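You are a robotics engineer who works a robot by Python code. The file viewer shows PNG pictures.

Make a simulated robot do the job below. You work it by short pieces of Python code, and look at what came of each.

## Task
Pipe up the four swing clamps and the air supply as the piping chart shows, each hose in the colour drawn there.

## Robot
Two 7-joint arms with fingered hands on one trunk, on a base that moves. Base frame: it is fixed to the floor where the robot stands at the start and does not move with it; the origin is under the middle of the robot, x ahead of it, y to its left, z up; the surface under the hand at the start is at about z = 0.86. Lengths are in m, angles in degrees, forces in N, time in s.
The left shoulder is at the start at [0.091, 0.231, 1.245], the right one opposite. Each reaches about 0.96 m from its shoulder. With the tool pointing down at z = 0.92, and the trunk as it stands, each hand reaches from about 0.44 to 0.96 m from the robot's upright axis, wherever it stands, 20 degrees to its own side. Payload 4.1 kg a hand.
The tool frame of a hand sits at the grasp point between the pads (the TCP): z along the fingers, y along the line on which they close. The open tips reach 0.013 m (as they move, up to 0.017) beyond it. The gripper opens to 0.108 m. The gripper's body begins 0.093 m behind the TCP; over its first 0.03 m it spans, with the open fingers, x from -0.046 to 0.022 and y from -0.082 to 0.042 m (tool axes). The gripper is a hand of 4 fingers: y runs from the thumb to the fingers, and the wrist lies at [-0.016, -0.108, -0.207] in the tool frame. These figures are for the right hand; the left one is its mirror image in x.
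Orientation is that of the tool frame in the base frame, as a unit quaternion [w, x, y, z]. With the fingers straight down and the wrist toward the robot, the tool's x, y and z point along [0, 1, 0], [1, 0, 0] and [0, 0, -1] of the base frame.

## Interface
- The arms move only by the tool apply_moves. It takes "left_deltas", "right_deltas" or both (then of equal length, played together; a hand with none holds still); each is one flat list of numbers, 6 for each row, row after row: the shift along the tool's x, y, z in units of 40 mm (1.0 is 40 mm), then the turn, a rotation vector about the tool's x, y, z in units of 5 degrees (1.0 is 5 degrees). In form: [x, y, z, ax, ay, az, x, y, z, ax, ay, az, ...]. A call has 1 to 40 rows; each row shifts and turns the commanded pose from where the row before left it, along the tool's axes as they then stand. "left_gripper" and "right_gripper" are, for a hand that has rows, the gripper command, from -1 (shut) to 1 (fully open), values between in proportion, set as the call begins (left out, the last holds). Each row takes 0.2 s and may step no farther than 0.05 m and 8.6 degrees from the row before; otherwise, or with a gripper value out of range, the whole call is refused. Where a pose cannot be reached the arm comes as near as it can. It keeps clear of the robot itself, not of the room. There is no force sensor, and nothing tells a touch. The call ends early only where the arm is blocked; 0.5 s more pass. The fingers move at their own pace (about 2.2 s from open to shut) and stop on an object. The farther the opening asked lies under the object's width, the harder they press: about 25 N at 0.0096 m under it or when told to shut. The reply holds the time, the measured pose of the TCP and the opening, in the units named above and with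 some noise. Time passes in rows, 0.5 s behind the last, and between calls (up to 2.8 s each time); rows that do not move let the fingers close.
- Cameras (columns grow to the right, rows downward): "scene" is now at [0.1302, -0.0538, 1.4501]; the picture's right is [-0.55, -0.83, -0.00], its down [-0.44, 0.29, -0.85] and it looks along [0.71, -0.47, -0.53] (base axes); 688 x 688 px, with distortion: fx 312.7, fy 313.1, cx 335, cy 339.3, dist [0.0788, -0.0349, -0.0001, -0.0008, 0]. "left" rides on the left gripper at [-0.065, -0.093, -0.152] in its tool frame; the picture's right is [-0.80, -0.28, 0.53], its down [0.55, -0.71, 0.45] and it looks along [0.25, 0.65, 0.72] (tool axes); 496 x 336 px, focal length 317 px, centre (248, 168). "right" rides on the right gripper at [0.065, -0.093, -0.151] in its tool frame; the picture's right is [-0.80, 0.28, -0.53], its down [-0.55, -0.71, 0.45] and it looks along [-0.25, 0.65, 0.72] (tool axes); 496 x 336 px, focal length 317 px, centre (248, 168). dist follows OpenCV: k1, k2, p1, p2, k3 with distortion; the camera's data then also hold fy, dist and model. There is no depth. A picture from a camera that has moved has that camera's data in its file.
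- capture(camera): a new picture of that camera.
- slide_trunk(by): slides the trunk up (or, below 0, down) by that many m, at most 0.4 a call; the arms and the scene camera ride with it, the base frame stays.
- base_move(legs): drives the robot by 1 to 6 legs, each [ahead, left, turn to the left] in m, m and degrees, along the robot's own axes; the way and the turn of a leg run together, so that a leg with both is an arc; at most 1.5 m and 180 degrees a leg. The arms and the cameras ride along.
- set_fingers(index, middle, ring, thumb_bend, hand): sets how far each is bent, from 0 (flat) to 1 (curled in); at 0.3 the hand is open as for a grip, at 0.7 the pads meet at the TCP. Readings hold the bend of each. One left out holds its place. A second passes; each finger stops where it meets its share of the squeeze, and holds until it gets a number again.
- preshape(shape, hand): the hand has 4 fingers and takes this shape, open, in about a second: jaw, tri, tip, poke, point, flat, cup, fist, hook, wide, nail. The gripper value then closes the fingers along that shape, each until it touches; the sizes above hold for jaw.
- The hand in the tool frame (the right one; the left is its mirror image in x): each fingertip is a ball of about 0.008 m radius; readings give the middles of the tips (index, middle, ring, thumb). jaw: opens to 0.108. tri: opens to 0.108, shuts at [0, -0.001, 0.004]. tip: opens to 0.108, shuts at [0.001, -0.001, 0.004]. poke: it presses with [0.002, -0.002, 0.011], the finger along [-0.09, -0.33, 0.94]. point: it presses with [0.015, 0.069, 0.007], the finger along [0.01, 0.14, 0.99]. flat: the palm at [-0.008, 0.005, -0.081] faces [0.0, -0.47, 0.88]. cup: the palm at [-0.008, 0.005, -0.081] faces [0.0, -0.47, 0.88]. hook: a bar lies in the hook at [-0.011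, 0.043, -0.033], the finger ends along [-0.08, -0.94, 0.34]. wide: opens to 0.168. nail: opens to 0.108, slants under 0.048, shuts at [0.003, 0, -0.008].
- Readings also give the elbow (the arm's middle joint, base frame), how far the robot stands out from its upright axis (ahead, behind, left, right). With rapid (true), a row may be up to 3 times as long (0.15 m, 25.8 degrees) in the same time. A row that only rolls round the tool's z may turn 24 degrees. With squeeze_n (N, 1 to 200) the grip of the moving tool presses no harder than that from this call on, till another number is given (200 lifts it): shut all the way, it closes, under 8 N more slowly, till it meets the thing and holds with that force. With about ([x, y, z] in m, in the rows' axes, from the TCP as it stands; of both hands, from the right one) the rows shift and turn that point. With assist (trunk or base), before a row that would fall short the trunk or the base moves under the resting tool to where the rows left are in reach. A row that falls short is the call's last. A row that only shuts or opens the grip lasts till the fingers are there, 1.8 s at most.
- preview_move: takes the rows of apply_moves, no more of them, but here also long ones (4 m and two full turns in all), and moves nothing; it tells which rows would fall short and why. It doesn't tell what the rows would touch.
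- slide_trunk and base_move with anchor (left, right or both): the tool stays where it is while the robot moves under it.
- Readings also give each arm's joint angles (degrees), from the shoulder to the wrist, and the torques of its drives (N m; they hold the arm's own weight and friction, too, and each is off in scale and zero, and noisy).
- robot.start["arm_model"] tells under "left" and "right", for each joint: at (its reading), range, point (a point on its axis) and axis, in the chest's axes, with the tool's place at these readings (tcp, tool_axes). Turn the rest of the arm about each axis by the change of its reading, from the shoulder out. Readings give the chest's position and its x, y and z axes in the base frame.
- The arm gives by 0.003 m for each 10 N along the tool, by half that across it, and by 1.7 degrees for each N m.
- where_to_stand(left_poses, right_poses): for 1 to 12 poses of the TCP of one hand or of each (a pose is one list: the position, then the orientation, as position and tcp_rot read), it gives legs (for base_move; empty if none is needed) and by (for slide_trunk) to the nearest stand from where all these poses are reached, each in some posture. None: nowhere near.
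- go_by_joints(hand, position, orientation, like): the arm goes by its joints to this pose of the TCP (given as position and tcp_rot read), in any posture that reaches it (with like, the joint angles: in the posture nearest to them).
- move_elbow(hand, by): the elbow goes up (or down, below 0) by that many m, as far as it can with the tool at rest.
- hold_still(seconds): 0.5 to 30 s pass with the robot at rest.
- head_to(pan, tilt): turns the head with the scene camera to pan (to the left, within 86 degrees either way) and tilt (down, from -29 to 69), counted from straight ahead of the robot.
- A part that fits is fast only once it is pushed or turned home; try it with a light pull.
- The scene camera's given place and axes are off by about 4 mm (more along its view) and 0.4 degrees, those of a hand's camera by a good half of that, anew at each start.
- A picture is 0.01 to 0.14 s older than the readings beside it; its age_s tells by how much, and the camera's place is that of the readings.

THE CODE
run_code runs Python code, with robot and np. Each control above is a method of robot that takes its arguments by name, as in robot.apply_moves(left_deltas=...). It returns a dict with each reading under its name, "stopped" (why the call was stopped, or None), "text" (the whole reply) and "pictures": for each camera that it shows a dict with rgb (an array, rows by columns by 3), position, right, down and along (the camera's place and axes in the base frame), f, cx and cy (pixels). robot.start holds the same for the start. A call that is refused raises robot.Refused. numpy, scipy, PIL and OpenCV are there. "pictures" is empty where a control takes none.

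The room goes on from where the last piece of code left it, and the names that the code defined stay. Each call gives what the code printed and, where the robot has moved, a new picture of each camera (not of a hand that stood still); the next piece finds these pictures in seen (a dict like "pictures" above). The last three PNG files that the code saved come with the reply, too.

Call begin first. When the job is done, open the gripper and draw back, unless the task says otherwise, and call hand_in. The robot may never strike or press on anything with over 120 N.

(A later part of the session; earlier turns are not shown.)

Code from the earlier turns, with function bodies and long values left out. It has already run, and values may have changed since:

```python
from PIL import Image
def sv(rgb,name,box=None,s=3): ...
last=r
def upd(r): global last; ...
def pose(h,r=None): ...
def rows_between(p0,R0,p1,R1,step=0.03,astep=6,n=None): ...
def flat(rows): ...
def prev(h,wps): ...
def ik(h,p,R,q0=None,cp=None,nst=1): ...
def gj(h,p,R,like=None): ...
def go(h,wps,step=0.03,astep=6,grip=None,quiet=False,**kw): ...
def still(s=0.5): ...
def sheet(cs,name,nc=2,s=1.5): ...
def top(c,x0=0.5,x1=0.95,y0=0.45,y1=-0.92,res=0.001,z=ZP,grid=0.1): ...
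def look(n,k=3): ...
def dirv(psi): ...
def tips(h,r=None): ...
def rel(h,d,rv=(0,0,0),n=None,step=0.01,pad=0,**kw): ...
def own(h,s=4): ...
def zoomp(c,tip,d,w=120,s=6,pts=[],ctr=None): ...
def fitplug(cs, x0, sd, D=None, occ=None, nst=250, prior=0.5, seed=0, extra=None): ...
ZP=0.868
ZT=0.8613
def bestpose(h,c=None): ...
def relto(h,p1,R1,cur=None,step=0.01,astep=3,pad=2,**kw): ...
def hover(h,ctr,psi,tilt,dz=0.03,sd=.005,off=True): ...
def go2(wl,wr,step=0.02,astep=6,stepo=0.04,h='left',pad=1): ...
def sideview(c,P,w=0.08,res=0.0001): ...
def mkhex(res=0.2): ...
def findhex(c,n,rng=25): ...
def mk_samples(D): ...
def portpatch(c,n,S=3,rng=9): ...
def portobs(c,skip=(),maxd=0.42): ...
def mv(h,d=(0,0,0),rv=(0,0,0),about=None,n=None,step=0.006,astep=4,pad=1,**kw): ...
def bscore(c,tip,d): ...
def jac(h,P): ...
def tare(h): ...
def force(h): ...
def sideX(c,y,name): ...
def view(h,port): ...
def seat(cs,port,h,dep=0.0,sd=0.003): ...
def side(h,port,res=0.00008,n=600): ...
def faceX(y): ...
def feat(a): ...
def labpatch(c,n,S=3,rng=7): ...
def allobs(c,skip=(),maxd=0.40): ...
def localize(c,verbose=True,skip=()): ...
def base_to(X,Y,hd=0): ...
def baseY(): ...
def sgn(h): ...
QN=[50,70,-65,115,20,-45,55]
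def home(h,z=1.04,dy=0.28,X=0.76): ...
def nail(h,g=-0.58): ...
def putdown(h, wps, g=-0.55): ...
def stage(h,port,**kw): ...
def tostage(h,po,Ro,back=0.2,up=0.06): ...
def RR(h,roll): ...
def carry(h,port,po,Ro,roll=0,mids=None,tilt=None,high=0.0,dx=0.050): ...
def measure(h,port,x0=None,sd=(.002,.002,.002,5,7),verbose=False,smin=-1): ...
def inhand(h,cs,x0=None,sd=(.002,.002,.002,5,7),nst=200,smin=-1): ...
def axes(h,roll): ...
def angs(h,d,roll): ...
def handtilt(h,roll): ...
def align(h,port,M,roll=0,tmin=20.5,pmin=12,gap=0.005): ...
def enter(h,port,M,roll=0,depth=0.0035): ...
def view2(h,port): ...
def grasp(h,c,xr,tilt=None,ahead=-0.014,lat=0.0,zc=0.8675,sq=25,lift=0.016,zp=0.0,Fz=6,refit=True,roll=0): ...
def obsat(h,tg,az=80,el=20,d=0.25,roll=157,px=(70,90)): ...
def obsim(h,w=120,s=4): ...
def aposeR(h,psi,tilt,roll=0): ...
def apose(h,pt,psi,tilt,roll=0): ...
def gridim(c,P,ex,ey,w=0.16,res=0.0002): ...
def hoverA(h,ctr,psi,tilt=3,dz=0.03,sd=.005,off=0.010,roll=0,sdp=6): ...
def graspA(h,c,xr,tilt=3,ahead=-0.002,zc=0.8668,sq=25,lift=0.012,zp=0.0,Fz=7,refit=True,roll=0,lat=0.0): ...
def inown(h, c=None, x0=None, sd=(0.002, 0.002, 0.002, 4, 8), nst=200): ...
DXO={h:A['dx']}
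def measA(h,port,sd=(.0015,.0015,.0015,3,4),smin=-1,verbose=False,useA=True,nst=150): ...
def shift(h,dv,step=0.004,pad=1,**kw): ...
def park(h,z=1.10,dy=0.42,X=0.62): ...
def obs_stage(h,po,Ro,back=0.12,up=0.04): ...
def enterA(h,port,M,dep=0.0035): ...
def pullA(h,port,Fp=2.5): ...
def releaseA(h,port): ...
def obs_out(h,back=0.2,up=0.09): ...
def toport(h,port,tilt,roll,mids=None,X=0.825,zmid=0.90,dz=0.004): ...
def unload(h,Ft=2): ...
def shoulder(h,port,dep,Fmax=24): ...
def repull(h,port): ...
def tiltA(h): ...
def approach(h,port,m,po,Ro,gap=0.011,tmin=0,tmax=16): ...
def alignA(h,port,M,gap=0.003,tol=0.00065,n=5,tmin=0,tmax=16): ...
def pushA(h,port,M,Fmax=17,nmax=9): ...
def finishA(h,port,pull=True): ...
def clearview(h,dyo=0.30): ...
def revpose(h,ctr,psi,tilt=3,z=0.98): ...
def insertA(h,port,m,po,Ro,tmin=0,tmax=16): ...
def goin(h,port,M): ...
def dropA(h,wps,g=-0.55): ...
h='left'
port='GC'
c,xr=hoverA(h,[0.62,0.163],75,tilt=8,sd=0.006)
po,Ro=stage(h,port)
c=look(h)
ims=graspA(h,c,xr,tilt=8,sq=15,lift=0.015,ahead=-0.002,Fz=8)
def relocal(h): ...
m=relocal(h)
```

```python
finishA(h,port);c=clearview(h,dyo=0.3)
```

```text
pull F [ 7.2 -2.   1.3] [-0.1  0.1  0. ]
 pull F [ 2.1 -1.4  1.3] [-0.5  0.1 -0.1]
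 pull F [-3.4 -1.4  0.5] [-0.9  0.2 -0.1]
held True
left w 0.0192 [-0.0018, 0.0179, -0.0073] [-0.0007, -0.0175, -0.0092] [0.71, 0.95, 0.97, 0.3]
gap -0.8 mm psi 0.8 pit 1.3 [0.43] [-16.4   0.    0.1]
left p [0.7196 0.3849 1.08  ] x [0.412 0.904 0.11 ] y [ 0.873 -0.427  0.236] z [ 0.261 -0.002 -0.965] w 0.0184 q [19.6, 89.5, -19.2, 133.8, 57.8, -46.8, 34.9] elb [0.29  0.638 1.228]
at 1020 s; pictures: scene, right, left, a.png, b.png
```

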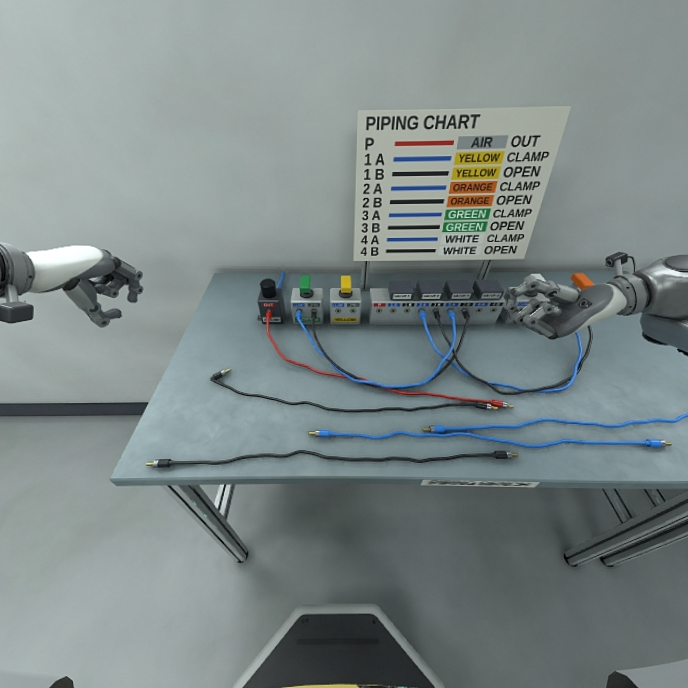

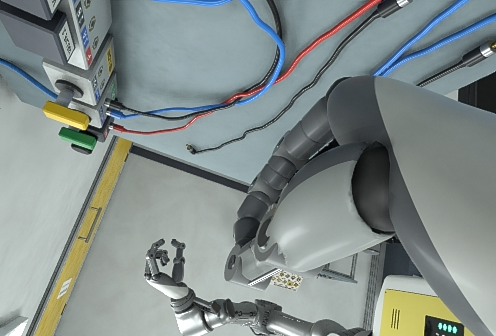

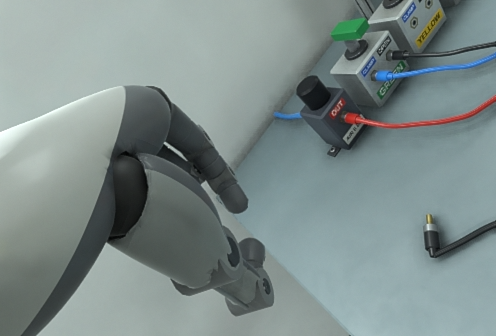

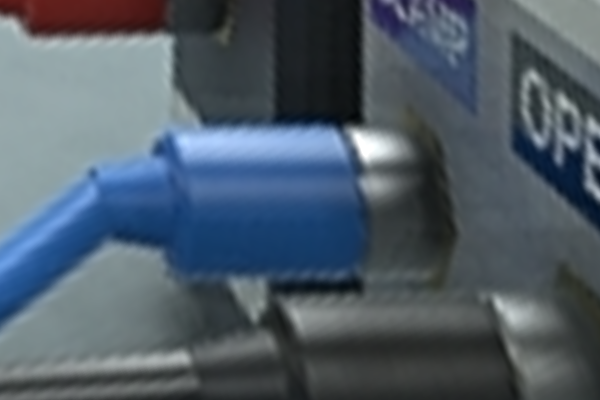

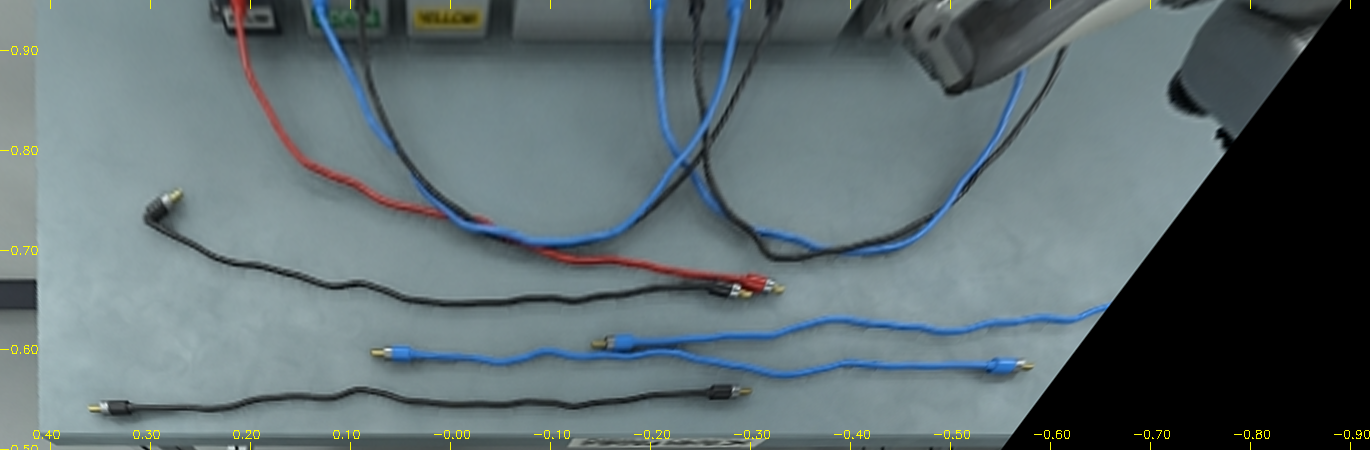

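```python
h='left';nail(h,-0.6)
p,R=apose(h,[0.745,0.288,0.97],-48,3);k=ik(h,p,R,q0=[70,60,-90,100,-120,70,-50]);print(k)
gj(h,p,R,like=k[1])
c,xr=hoverA(h,[0.743,0.29],-48,tilt=3,sd=0.006,sdp=10)
if c is not None: print(prev(h,[apose(h,[0.748,0.284,0.87],-48,3),apose(h,[0.77,0.33,0.885],0,3),apose(h,[0.82,0.355,0.88],55,3),apose(h,[0.82,0.355,0.92],55,3)])['text'])
```

```text
left w 0.0201 [-0.0028, 0.019, -0.0076] [0.0004, -0.0198, -0.0077] [0.7, 0.93, 0.95, 0.29]
(np.float64(0.0), array([  93.,   64.,  -99.,  110., -120.,   78.,  -64.]), np.float64(34.0), array([0.52, 0.5 , 1.33]))
left p [0.7436 0.289  0.9607] x [-0.671  0.74  -0.05 ] y [ 0.741  0.671 -0.002] z [ 0.032 -0.038 -0.999] w 0.0203 q [92.4, 64.4, -98.6, 111.2, -120.5, 77.8, -63.8] elb [0.519 0.504 1.328]
left p [0.7355 0.2857 0.8892] x [-0.667  0.743 -0.055] y [0.744 0.668 0.001] z [ 0.038 -0.04  -0.998] w 0.0203 q [85.5, 60.0, -100.3, 110.4, -128.3, 76.3, -57.5] elb [0.537 0.494 1.286]
[  0.7418   0.2941   0.868  -54.3195   0.    ] [np.float64(0.36)]
every row is in reach
left fingertips at the last pose, as now bent (base frame): [[0.882, 0.055, 0.918], [0.883, 0.028, 0.961], [0.87, 0.015, 0.97], [0.901, 0.022, 0.919]]
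at 1031 s; pictures: scene, left, a.png
```

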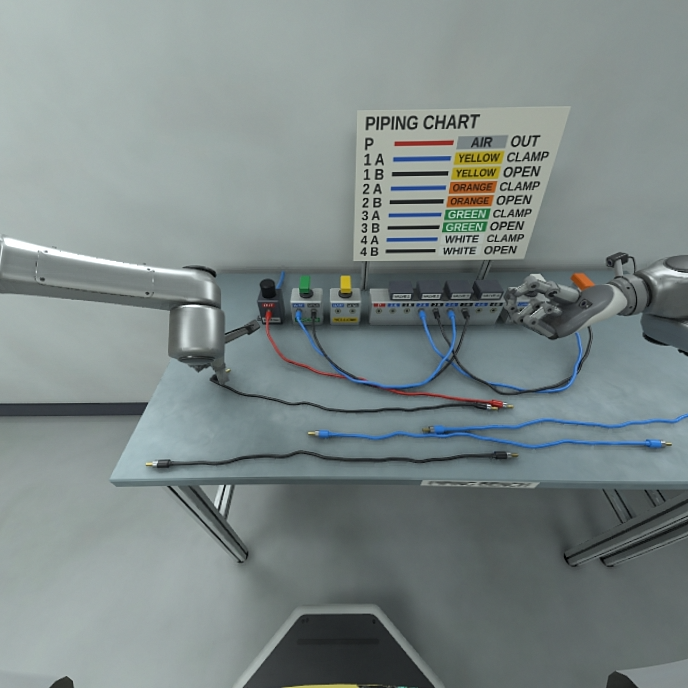

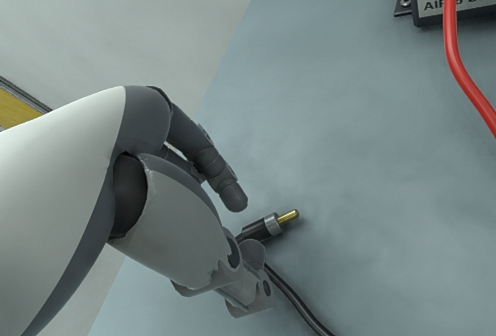

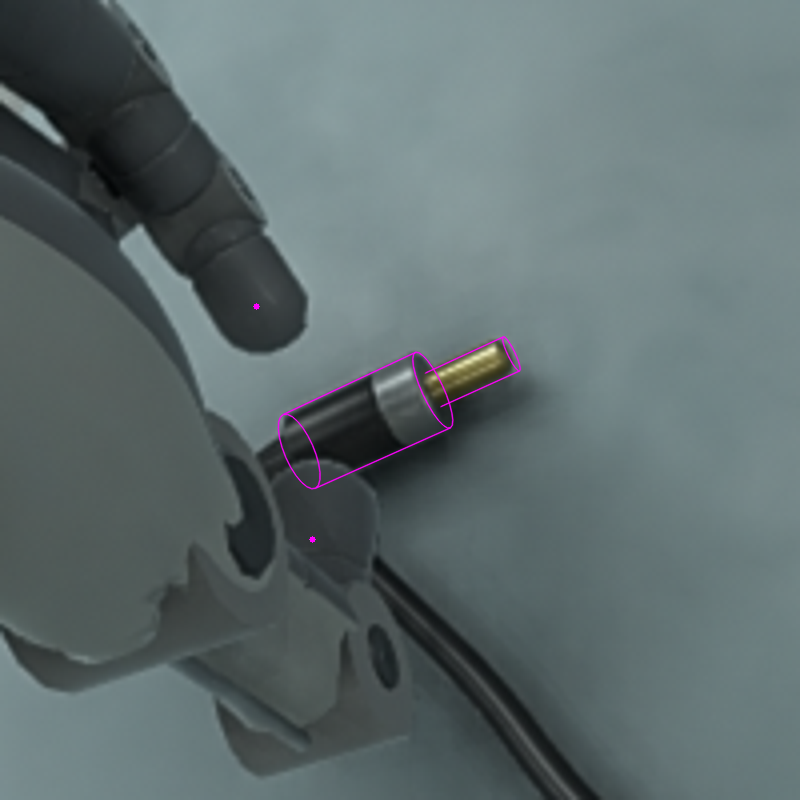

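```python
ims=graspA(h,c,xr,tilt=3,sq=14,lift=0.008,ahead=0.0065,lat=0.002,Fz=7);sheet(ims,'a.png',4,1)
if last[h+'_grip_width']>0.006: dropA(h,[(0.77,0.33,0.88,0),(0.815,0.365,0.878,70),(0.822,0.36,0.876,60)])
home('left',z=1.06,dy=0.36,X=0.72)
c=look('scene');Image.fromarray(top(c)).save('b.png')
```

```text
refit [-0.5 -0.   0. ] [np.float64(0.35)]
F [ 0.9 -0.6 -6.8] [0.7466 0.2936 0.8696]
F [ 1.7 -0.5 -9. ] [0.7463 0.2933 0.8698]
left w 0.0073 [-0.0026, 0.0095, -0.009] [-0.0016, -0.0123, -0.0092] [0.73, 0.96, 0.97, 0.3]
[0.7458 0.2935 0.8599] idx [0.7495 0.2917 0.8681] th [0.74   0.2875 0.8688] w 0.0 [-0.004, 0.002, -0.008] [-0.0019, -0.0081, -0.0088] [16.9  5.3  5.8 -0.9 -0.6  0.7  0.2]
[0.7465 0.2945 0.8647] idx [0.7501 0.2927 0.8729] th [0.743  0.2889 0.8743] w 0.0 [-0.004, 0.002, -0.008] [-0.003, -0.006, -0.0095] [20.   6.2  7.5  0.  -0.4  0.7  0.2]
left p [0.719  0.3857 1.0605] x [0.41  0.905 0.11 ] y [ 0.875 -0.425  0.231] z [ 0.256  0.002 -0.967] w 0.0 q [21.1, 90.8, -25.6, 133.5, 53.4, -43.2, 37.9] elb [0.294 0.64  1.233]
at 1050 s; pictures: scene, left, a.png, b.png
```

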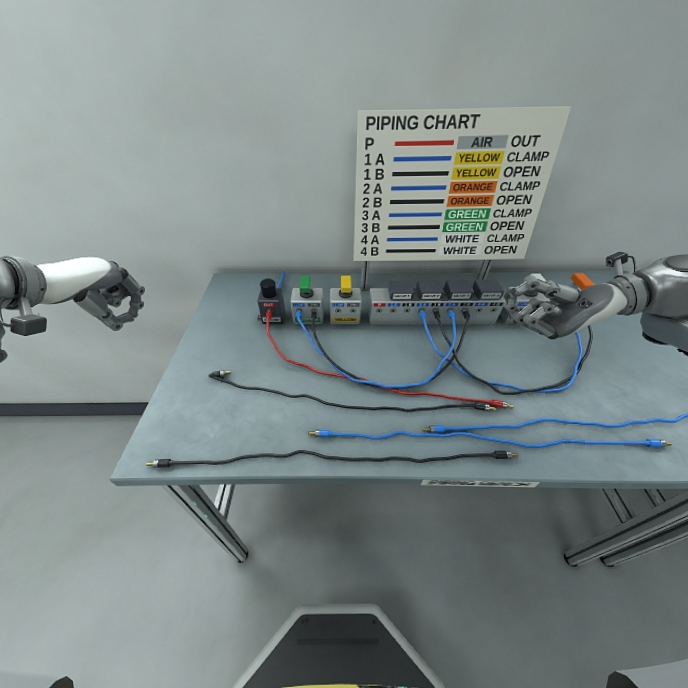

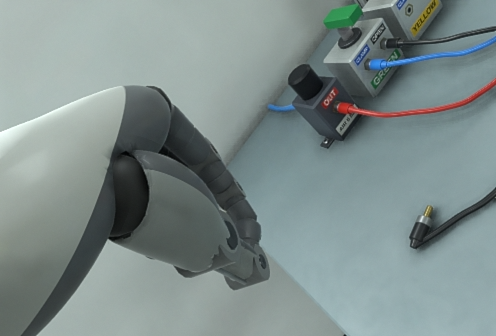

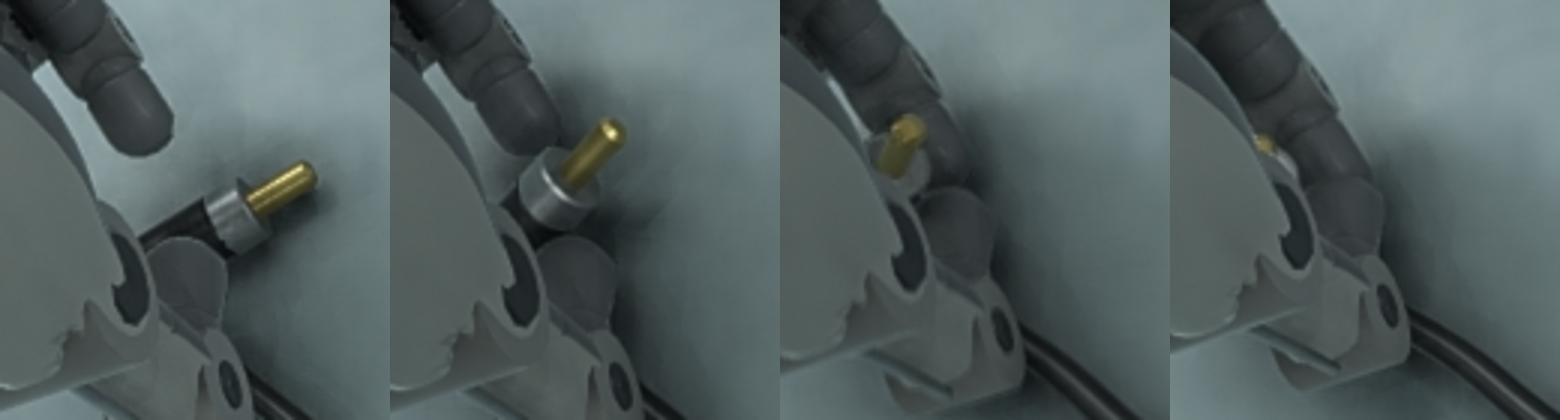

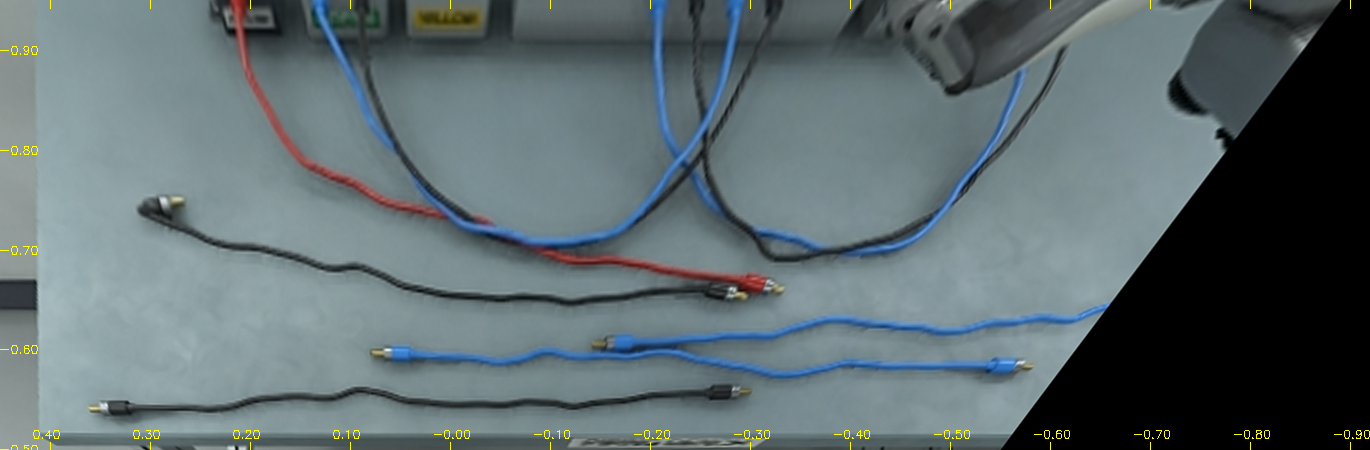

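```python
upd(robot.preshape(shape='poke',hand='left'));print(last['left_fingertips'],last['left_bend'])
R=aposeR(h,-75,0);p=np.array([0.71,0.30,0.93]);print(ik(h,p,R))
go(h,[(p+[0,0,0.04],R),(p,R)]);still()
c=look(h);x,tip,d,q=fitplug([c],[0.745,0.296,ZP,-75,0],[.005,.005,0,10,0],nst=600);print(x,tip,q)
sheet([zoomp(c,tip,d,200,4),top(c,x0=0.66,x1=0.82,y0=0.36,y1=0.20,res=0.0002,grid=0.02)],'a.png',2,1)
```

```text
[[-0.0022, 0.0069, 0.0053], [0.0103, -0.0037, -0.0496], [0.0262, -0.0071, -0.0568], [-0.0061, -0.0009, -0.0413]] [0.66, 0.92, 0.93, 1.0]
(np.float64(0.0), array([ 49.,  69., -68., 133.,  32., -82.,  95.]), np.float64(11.0), array([0.43, 0.58, 1.16]))
left p [0.7094 0.3015 0.9295] x [-0.257  0.966 -0.001] y [ 0.966  0.257 -0.001] z [-0.001 -0.002 -1.   ] w 0.0 q [32.3, 59.1, -45.3, 133.0, 28.1, -92.8, 80.3] elb [0.407 0.563 1.066]
[  0.7455   0.2975   0.868  -78.5077   0.    ] [0.7518 0.2666 0.868 ] [np.float64(0.39)]
at 1058 s; pictures: scene, left, a.png
```

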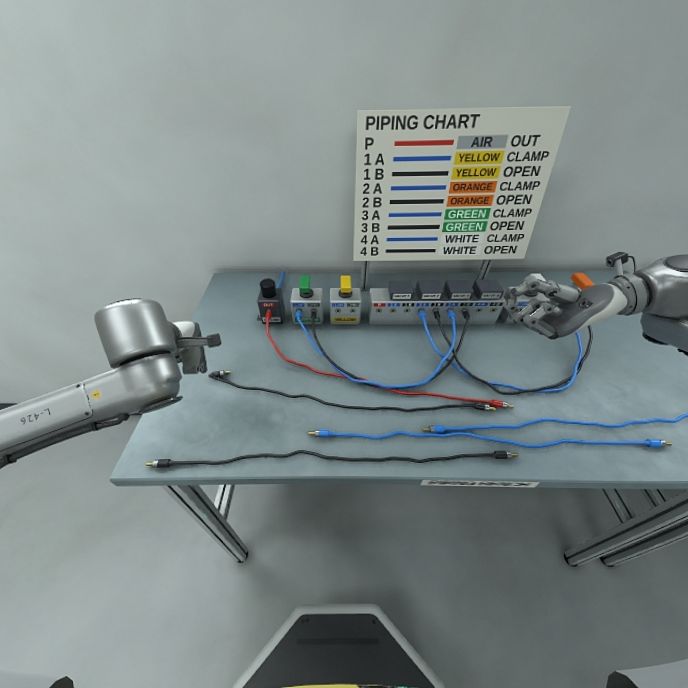

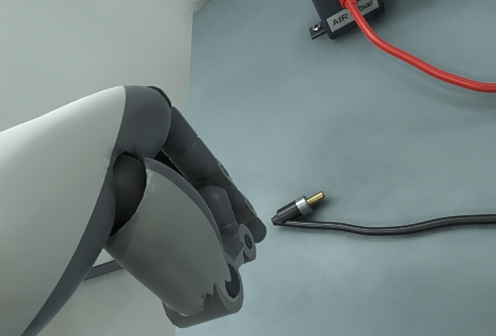

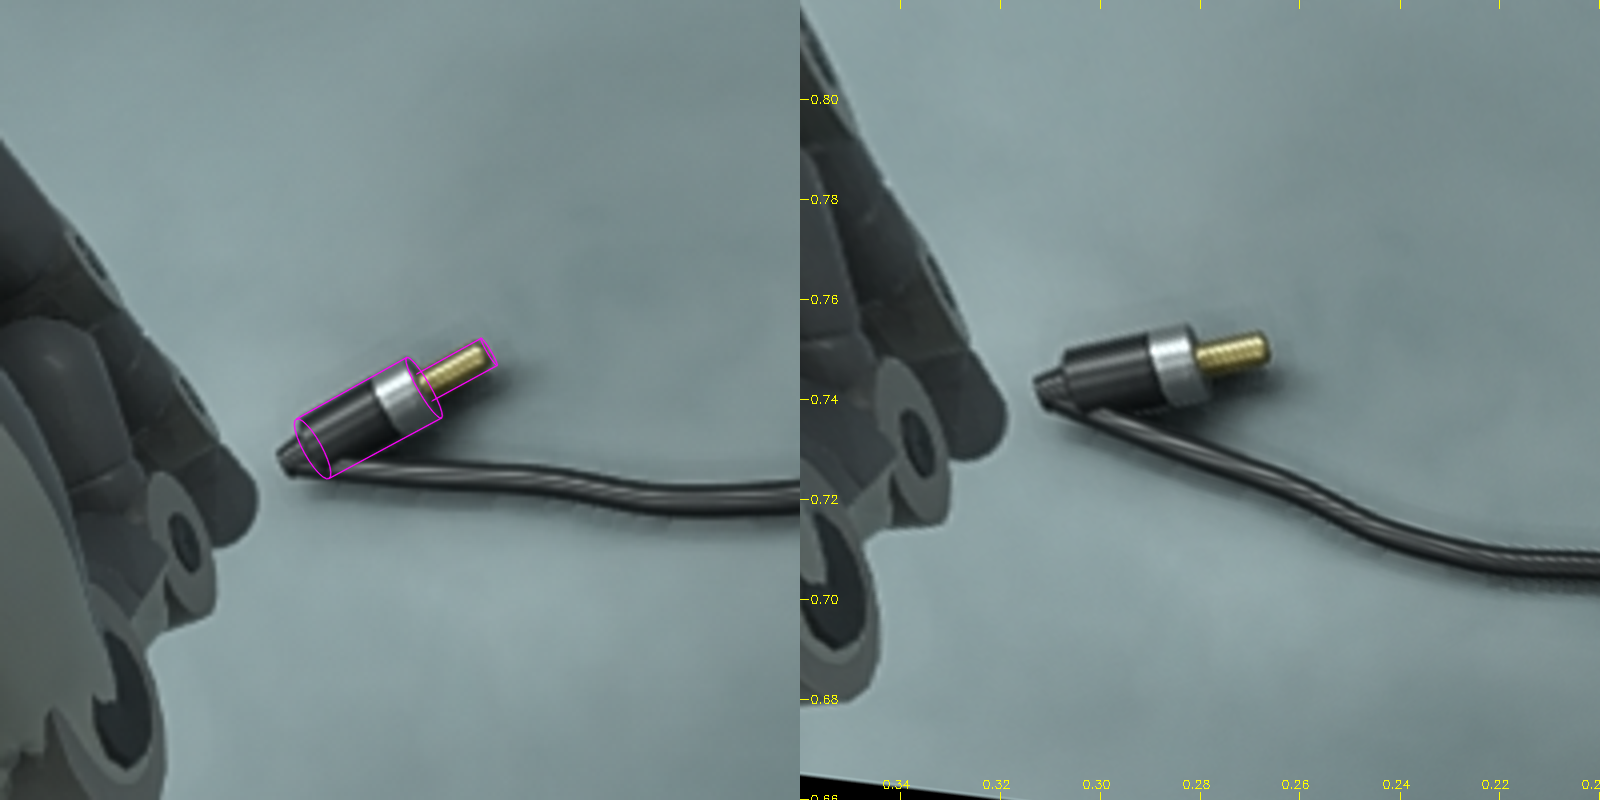

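```python
fb=np.array(last['left_fingertips'][0]);H=np.array([0.742,0.313,0]);zf=ZT+0.009
def fp(a,r,z=zf): return (H+dirv(a)*r+[0,0,z]-R@fb,R)
tare(h)
go(h,[fp(-96,0.046,0.89),fp(-96,0.046,0.874)],step=0.012,quiet=True);still()
pc,Rc=bestpose(h);relto(h,*fp(-96,0.046),(pc,Rc),step=0.005,pad=1);print(force(h),tips(h)[0]);ims=[own(h,3)]
def sweep(L):
    p=fp(*L[0])[0];rows=[]
    for a in L[1:]:
        p1=fp(*a)[0];rows+=rows_between(p,R,p1,R,0.006);p=p1
    upd(robot.apply_moves(**{h+'_deltas':flat(rows)}));print(force(h),tips(h)[0]);ims.append(own(h,3))
sweep([(-96,.046),(-88,.036),(-70,.033),(-50,.033)])
sweep([(-50,.033),(-30,.033),(-10,.033)])
sheet(ims,'a.png',3,1.2)
```

```text
[-1.9 -1.   2. ] [0.7375 0.2681 0.8691]
[-1.  -0.7  2.2] [0.7627 0.2887 0.871 ]
[-0.8 -0.7  2.1] [0.775  0.3095 0.8713]
at 1068 s; pictures: scene, left, a.png
```

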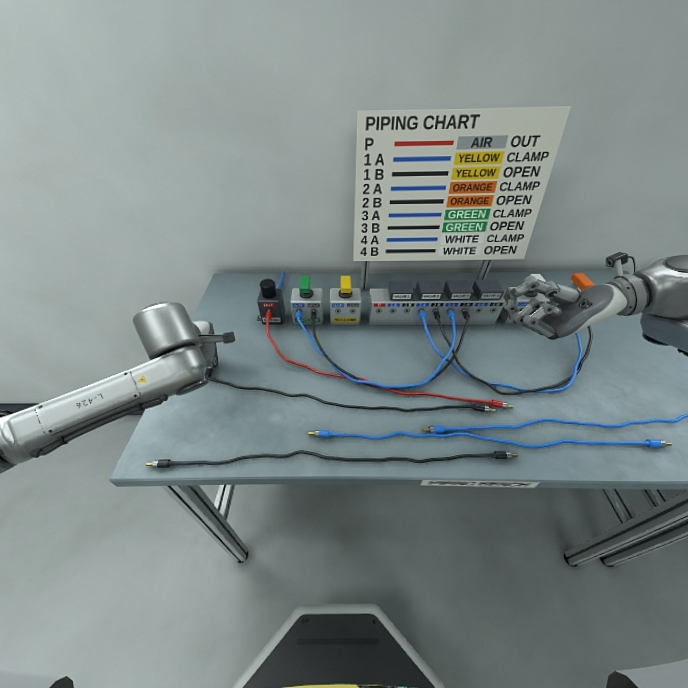

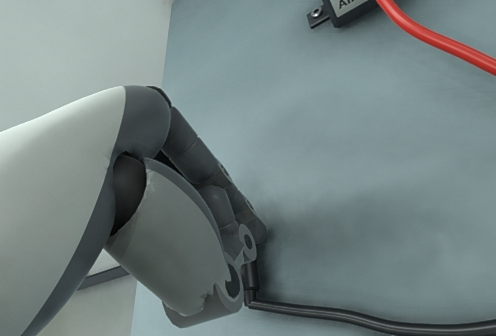

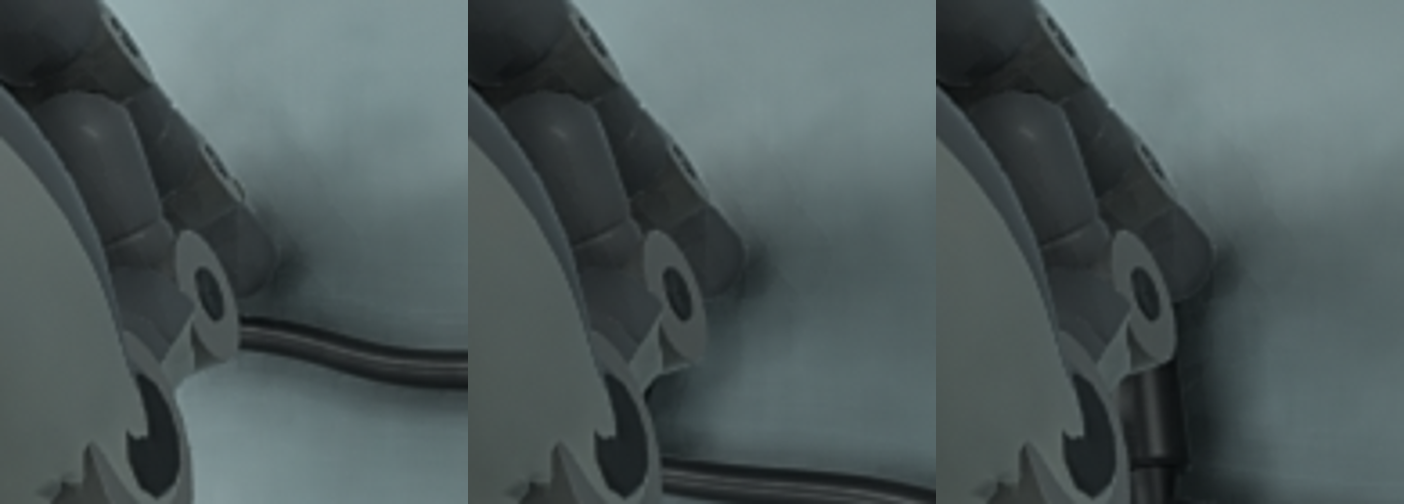

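```python
sweep([(-10,.033),(5,.029),(25,.028),(42,.027)])
rel(h,[0.003,-0.003,0.05],step=0.015);nail(h)
c,xr=hoverA(h,[0.748,0.327],-60,tilt=3,sd=0.002,dz=0.04)
x,tip,d,q=fitplug([c],[0.748,0.327,ZP,58,0],[.005,.005,0,14,0],nst=900);print(x,q)
sv(zoomp(c,tip,d,200,4),'a.png',s=1)
```

```text
[-0.3 -0.1  1.3] [0.7626 0.3318 0.8702]
left w 0.0228 [-0.0018, 0.0202, -0.0074] [-0.0001, -0.0185, -0.0086] [0.7, 0.93, 0.95, 0.3]
left p [0.7404 0.3249 0.8989] x [-0.503  0.863 -0.056] y [ 0.864  0.503 -0.005] z [ 0.024 -0.051 -0.998] w 0.0227 q [31.6, 55.5, -45.8, 124.4, 24.2, -94.1, 90.5] elb [0.409 0.55  1.046]
[  0.7443   0.3258   0.868  -59.4654   0.    ] [np.float64(0.07)]
[ 0.7383  0.3259  0.868  38.8971  0.    ] [np.float64(0.33)]
at 1082 s; pictures: scene, left, a.png
```

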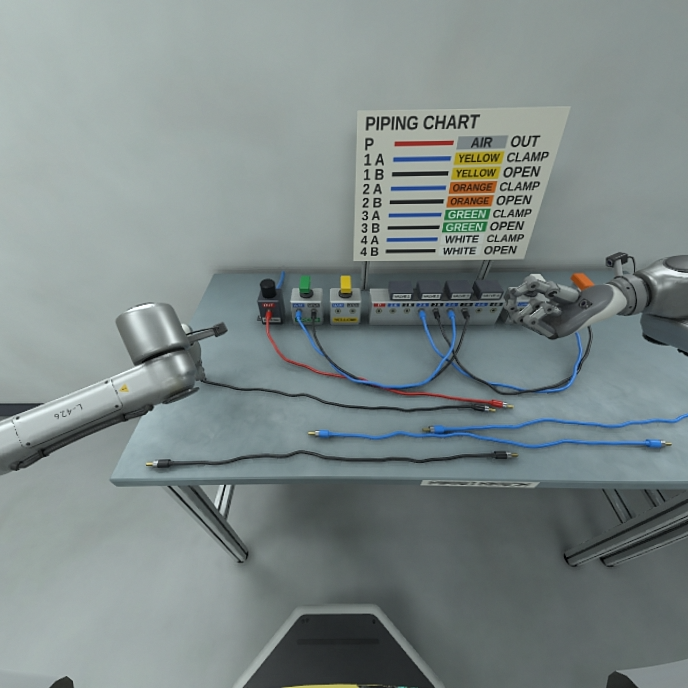

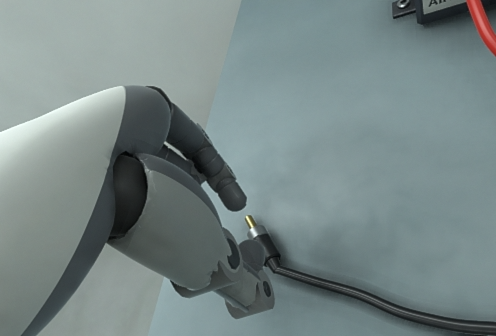

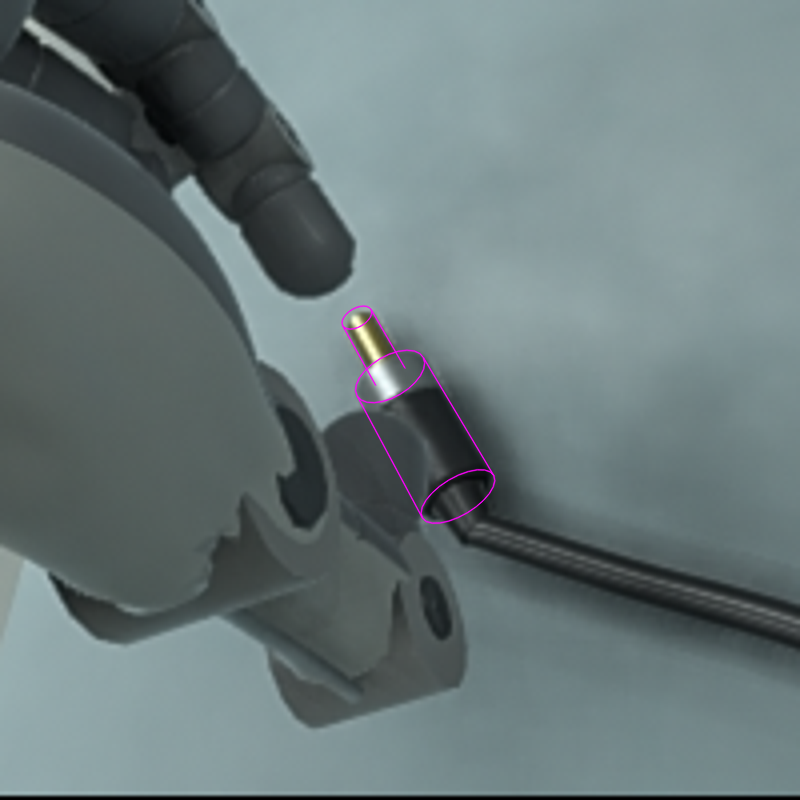

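```python
go(h,[(pose(h)[0]+[0,0,0.07],None)],quiet=True)
revpose(h,[0.738,0.326],39)
c,xr=hoverA(h,[0.738,0.326],39,tilt=3,sd=0.003)
print(prev(h,[apose(h,[0.738,0.326,0.87],39,3),apose(h,[0.823,0.356,0.875],35,3),apose(h,[0.823,0.356,0.93],35,3)])['text'])
ims=graspA(h,c,xr,tilt=3,sq=14,lift=0.008,ahead=0.0,Fz=7);sheet(ims,'a.png',4,1)
if last[h+'_grip_width']>0.006: dropA(h,[(0.823,0.356,0.877,35)])
home('left',z=1.06,dy=0.3,X=0.72)
c=look('scene');Image.fromarray(top(c)).save('b.png')
```

```text
(np.float64(0.0), array([  97.,   51., -112.,   80.,  -77.,   98.,  -10.]), np.float64(17.0), array([0.57, 0.43, 1.33])) (np.float64(0.0), array([  86.,   45., -112.,   73.,  -82.,   91.,   -9.]), np.float64(24.0), array([0.59, 0.42, 1.25]))
left p [0.7363 0.3257 0.9707] x [-0.774 -0.631 -0.053] y [-0.632  0.775 -0.   ] z [ 0.041  0.033 -0.999] w 0.0229 q [97.5, 51.7, -111.8, 80.5, -77.1, 98.2, -10.2] elb [0.569 0.43  1.332]
left p [0.7411 0.3179 0.8915] x [-0.78  -0.623 -0.051] y [-0.624  0.781  0.002] z [ 0.038  0.033 -0.999] w 0.0229 q [90.3, 46.2, -112.3, 75.2, -79.9, 93.0, -9.6] elb [0.587 0.417 1.278]
[ 0.7374  0.3264  0.868  37.266   0.    ] [np.float64(0.39)]
every row is in reach
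left fingertips at the last pose, as now bent (base frame): [[0.889, 0.059, 0.929], [0.882, 0.032, 0.972], [0.866, 0.024, 0.98], [0.897, 0.02, 0.931]]
refit [1.4 0.6 0. ] [np.float64(0.39)]
F [ 0.6 -1.4 -6.4] [0.7338 0.3267 0.867 ]
F [  0.7  -2.3 -10.8] [0.7348 0.3269 0.8687]
left w 0.0133 [-0.0028, 0.0129, -0.0081] [-0.0016, -0.0129, -0.0095] [0.72, 0.98, 0.99, 0.3]
[0.7331 0.3274 0.8583] idx [0.7283 0.3383 0.8673] th [0.7415 0.3184 0.868 ] w 0.0131 [-0.0033, 0.0116, -0.0088] [-0.0017, -0.0122, -0.0096] [21.4  5.5  5.6 -1.4  0.2  0.4  0.1]
[0.733  0.328  0.8648] idx [0.7277 0.3395 0.8729] th [0.7416 0.3195 0.8735] w 0.0099 [-0.0032, 0.0124, -0.008] [-0.0021, -0.012, -0.0086] [23.5  5.8  6.3 -1.9  0.3  1.2  0.2]
w 0.0106
left w 0.0254 [-0.0017, 0.0195, -0.0077] [-0.0003, -0.0196, -0.0104] [0.7, 0.93, 0.95, 0.31]
left p [0.7203 0.3247 1.0599] x [0.41  0.905 0.109] y [ 0.875 -0.425  0.232] z [ 0.257  0.    -0.966] w 0.0257 q [45.3, 91.5, -51.4, 138.2, 44.0, -45.7, 53.0] elb [0.332 0.628 1.249]
at 1117 s; pictures: scene, left, a.png, b.png
```

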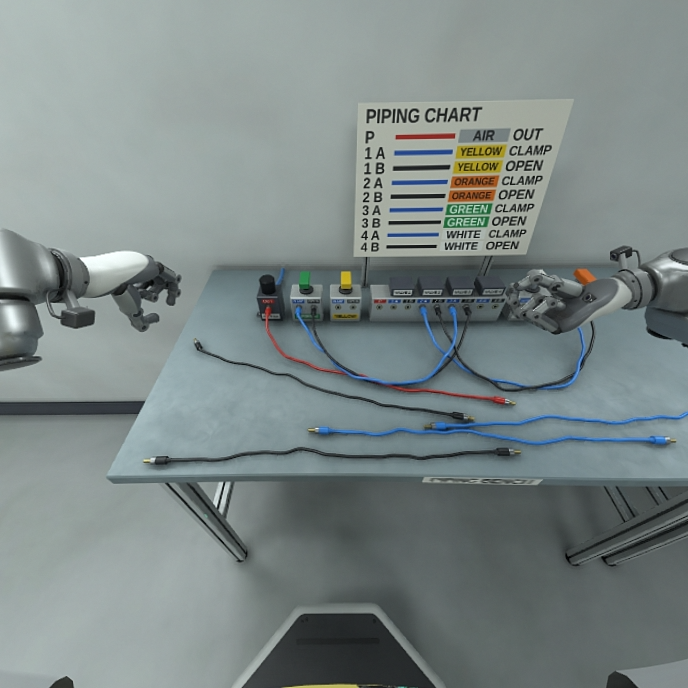

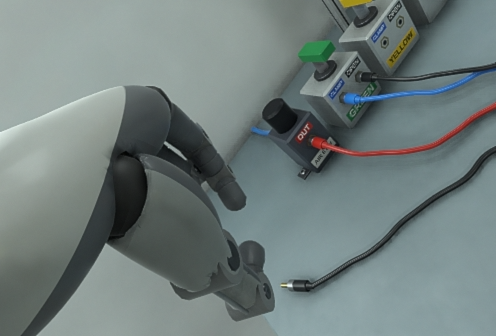

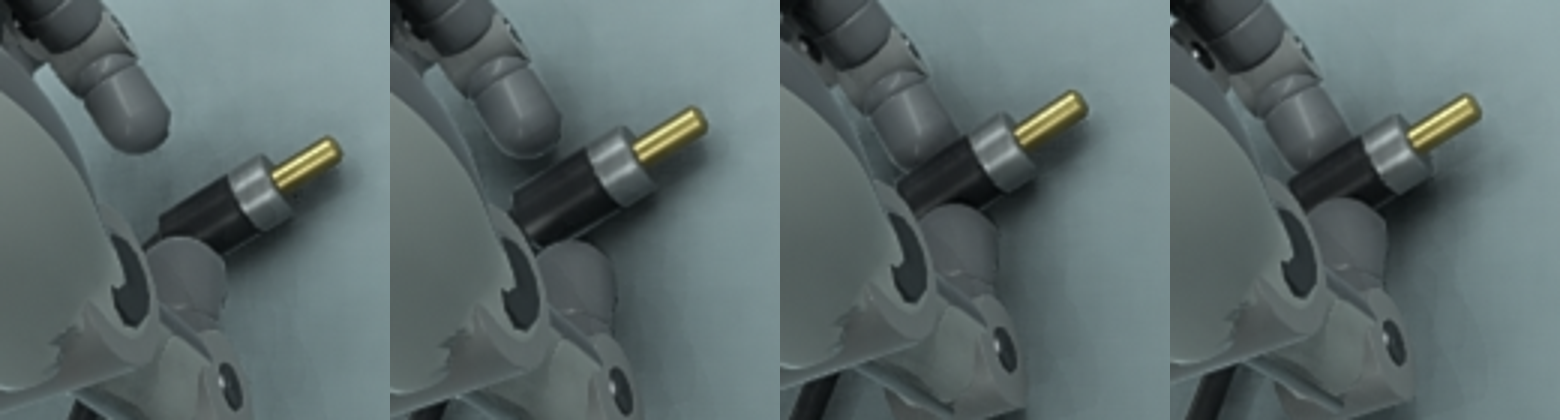

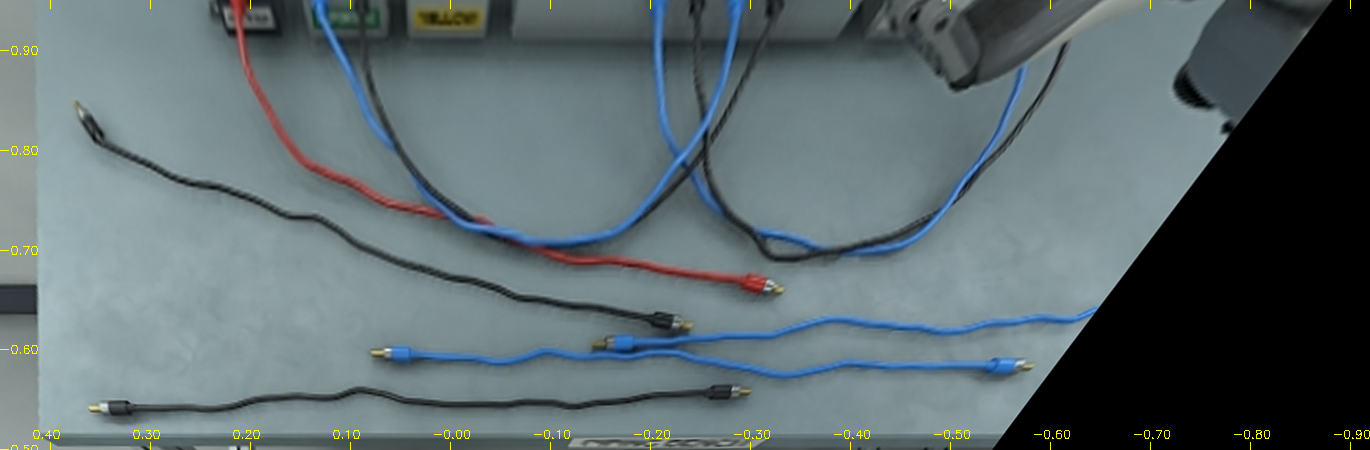

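```python
go('right',[(np.array([0.72,-0.33,1.10]),None)],step=0.04,quiet=True)
base_to(0.15,-0.27)
upd(robot.preshape(shape='poke',hand='left'));fb=np.array(last['left_fingertips'][0])
R=aposeR(h,-90,0)
for z in (0.97,0.93,0.87): print(ik(h,np.array([0.62,-0.13,z]),R,q0=QN))
p=np.array([0.62,-0.13,0.95]);gj(h,p,R,like=ik(h,p,R,q0=QN)[1]);go(h,[(np.array([0.61,-0.11,0.925]),R)],quiet=True);still()
c=look(h);sv(top(c,x0=0.56,x1=0.74,y0=-0.06,y1=-0.34,res=0.00025,grid=0.02),'a.png',s=1)
```

```text
base [ 0.1536 -0.2759] 0.1
(np.float64(25.0), array([  37.,   37.,  -47.,  143.,   26., -114.,   73.]), np.float64(1.0), array([0.47, 0.16, 0.99]))
(np.float64(3.9), array([  26.,   31.,  -46.,  143.,   11., -114.,   63.]), np.float64(1.0), array([0.41, 0.13, 0.92]))
(np.float64(0.0), array([ 40.,  49., -73., 141.,  13., -96.,  90.]), np.float64(3.0), array([0.46, 0.22, 1.03]))
left p [ 0.6189 -0.13    0.9486] x [-0.001  1.     0.001] y [ 1.     0.001 -0.002] z [-0.002  0.001 -1.   ] w 0.0 q [95.1, 57.2, -98.9, 135.5, -131.5, 74.3, -71.2] elb [0.553 0.171 1.329]
at 1132 s; pictures: scene, right, left, a.png
```

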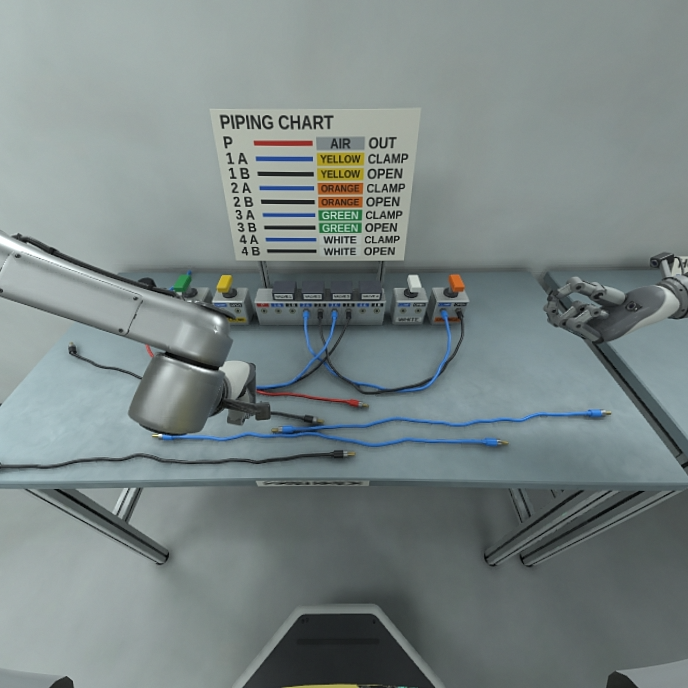

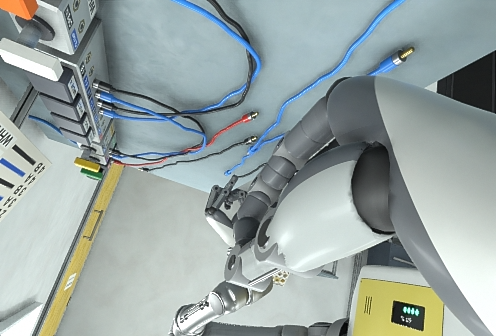

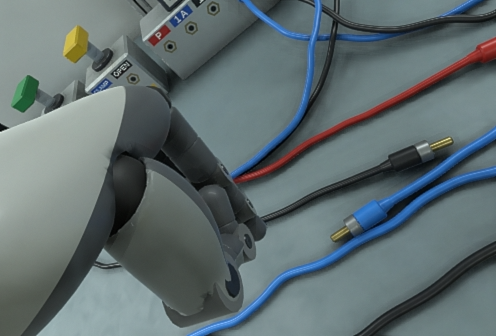

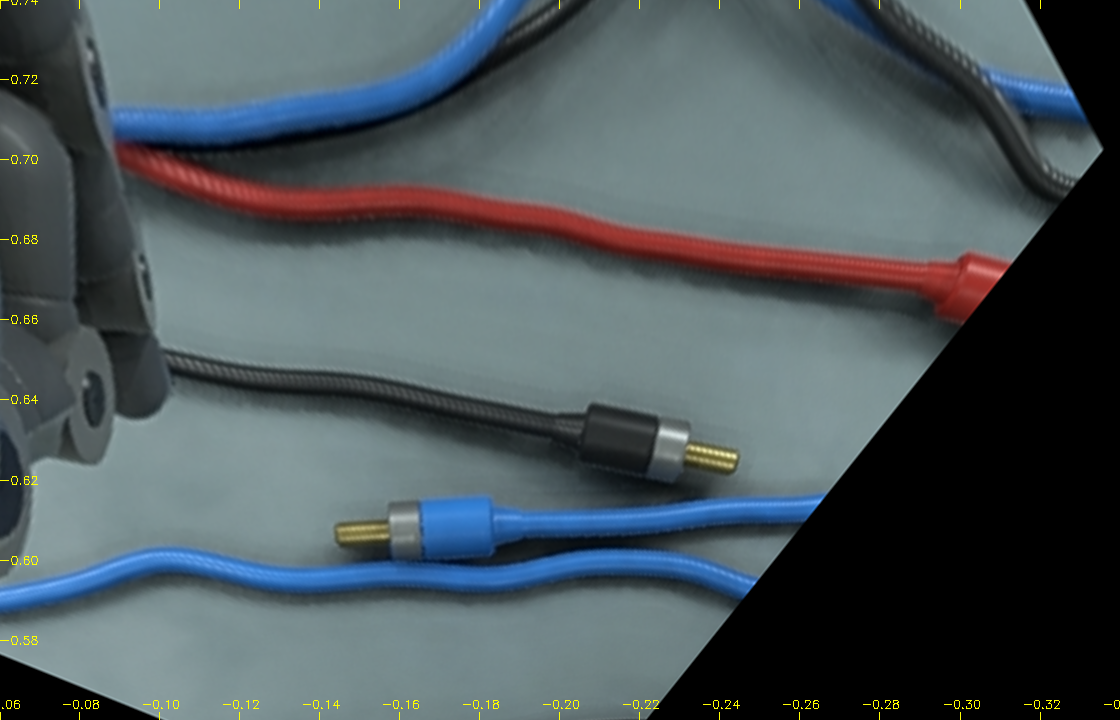

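```python
def pokepath(h,R,L):
    fb=np.array(last[h+'_fingertips'][0]);zf=ZT+0.009
    f=lambda xy,z=zf:(np.r_[xy,z]-R@fb,R)
    go(h,[f(L[0],0.90),f(L[0],0.878)],step=0.015,quiet=True);still();tare(h)
    relto(h,*f(L[0]),bestpose(h),step=0.005,pad=1);print(force(h),tips(h)[0])
    p=f(L[0])[0];rows=[]
    for a in L[1:]:
        p1=f(a)[0];rows+=rows_between(p,R,p1,R,0.005);p=p1
    upd(robot.apply_moves(**{h+'_deltas':flat(rows)}));print(force(h),tips(h)[0])
    rel(h,[0,0,0.05],step=0.015)
pokepath(h,R,[(0.626,-0.15),(0.632,-0.19),(0.628,-0.205),(0.630,-0.219),(0.638,-0.219),(0.634,-0.219)])
nail(h,-0.6)
c,xr=hoverA(h,[0.650,-0.214],-93,tilt=3,sd=0.005,sdp=10)
sv(top(c,x0=0.56,x1=0.74,y0=-0.06,y1=-0.34,res=0.0003,grid=0.02),'b.png',s=1)
```

```text
[-0.4 -0.1 -0. ] [ 0.6253 -0.1508  0.8712]
[-0.1 -0.1  1.4] [ 0.6343 -0.2194  0.8728]
left w 0.0222 [-0.0022, 0.0183, -0.007] [-0.0004, -0.019, -0.0085] [0.7, 0.93, 0.95, 0.29]
left p [ 0.6402 -0.2132  0.8887] x [ 0.053  0.998 -0.045] y [ 0.999 -0.053 -0.001] z [-0.003 -0.045 -0.999] w 0.0222 q [86.9, 43.0, -95.9, 125.0, -138.2, 75.2, -69.8] elb [0.597 0.103 1.26 ]
[  0.6519  -0.2165   0.868  -95.1863   0.    ] [np.float64(0.39)]
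at 1150 s; pictures: scene, left, a.png, b.png
```

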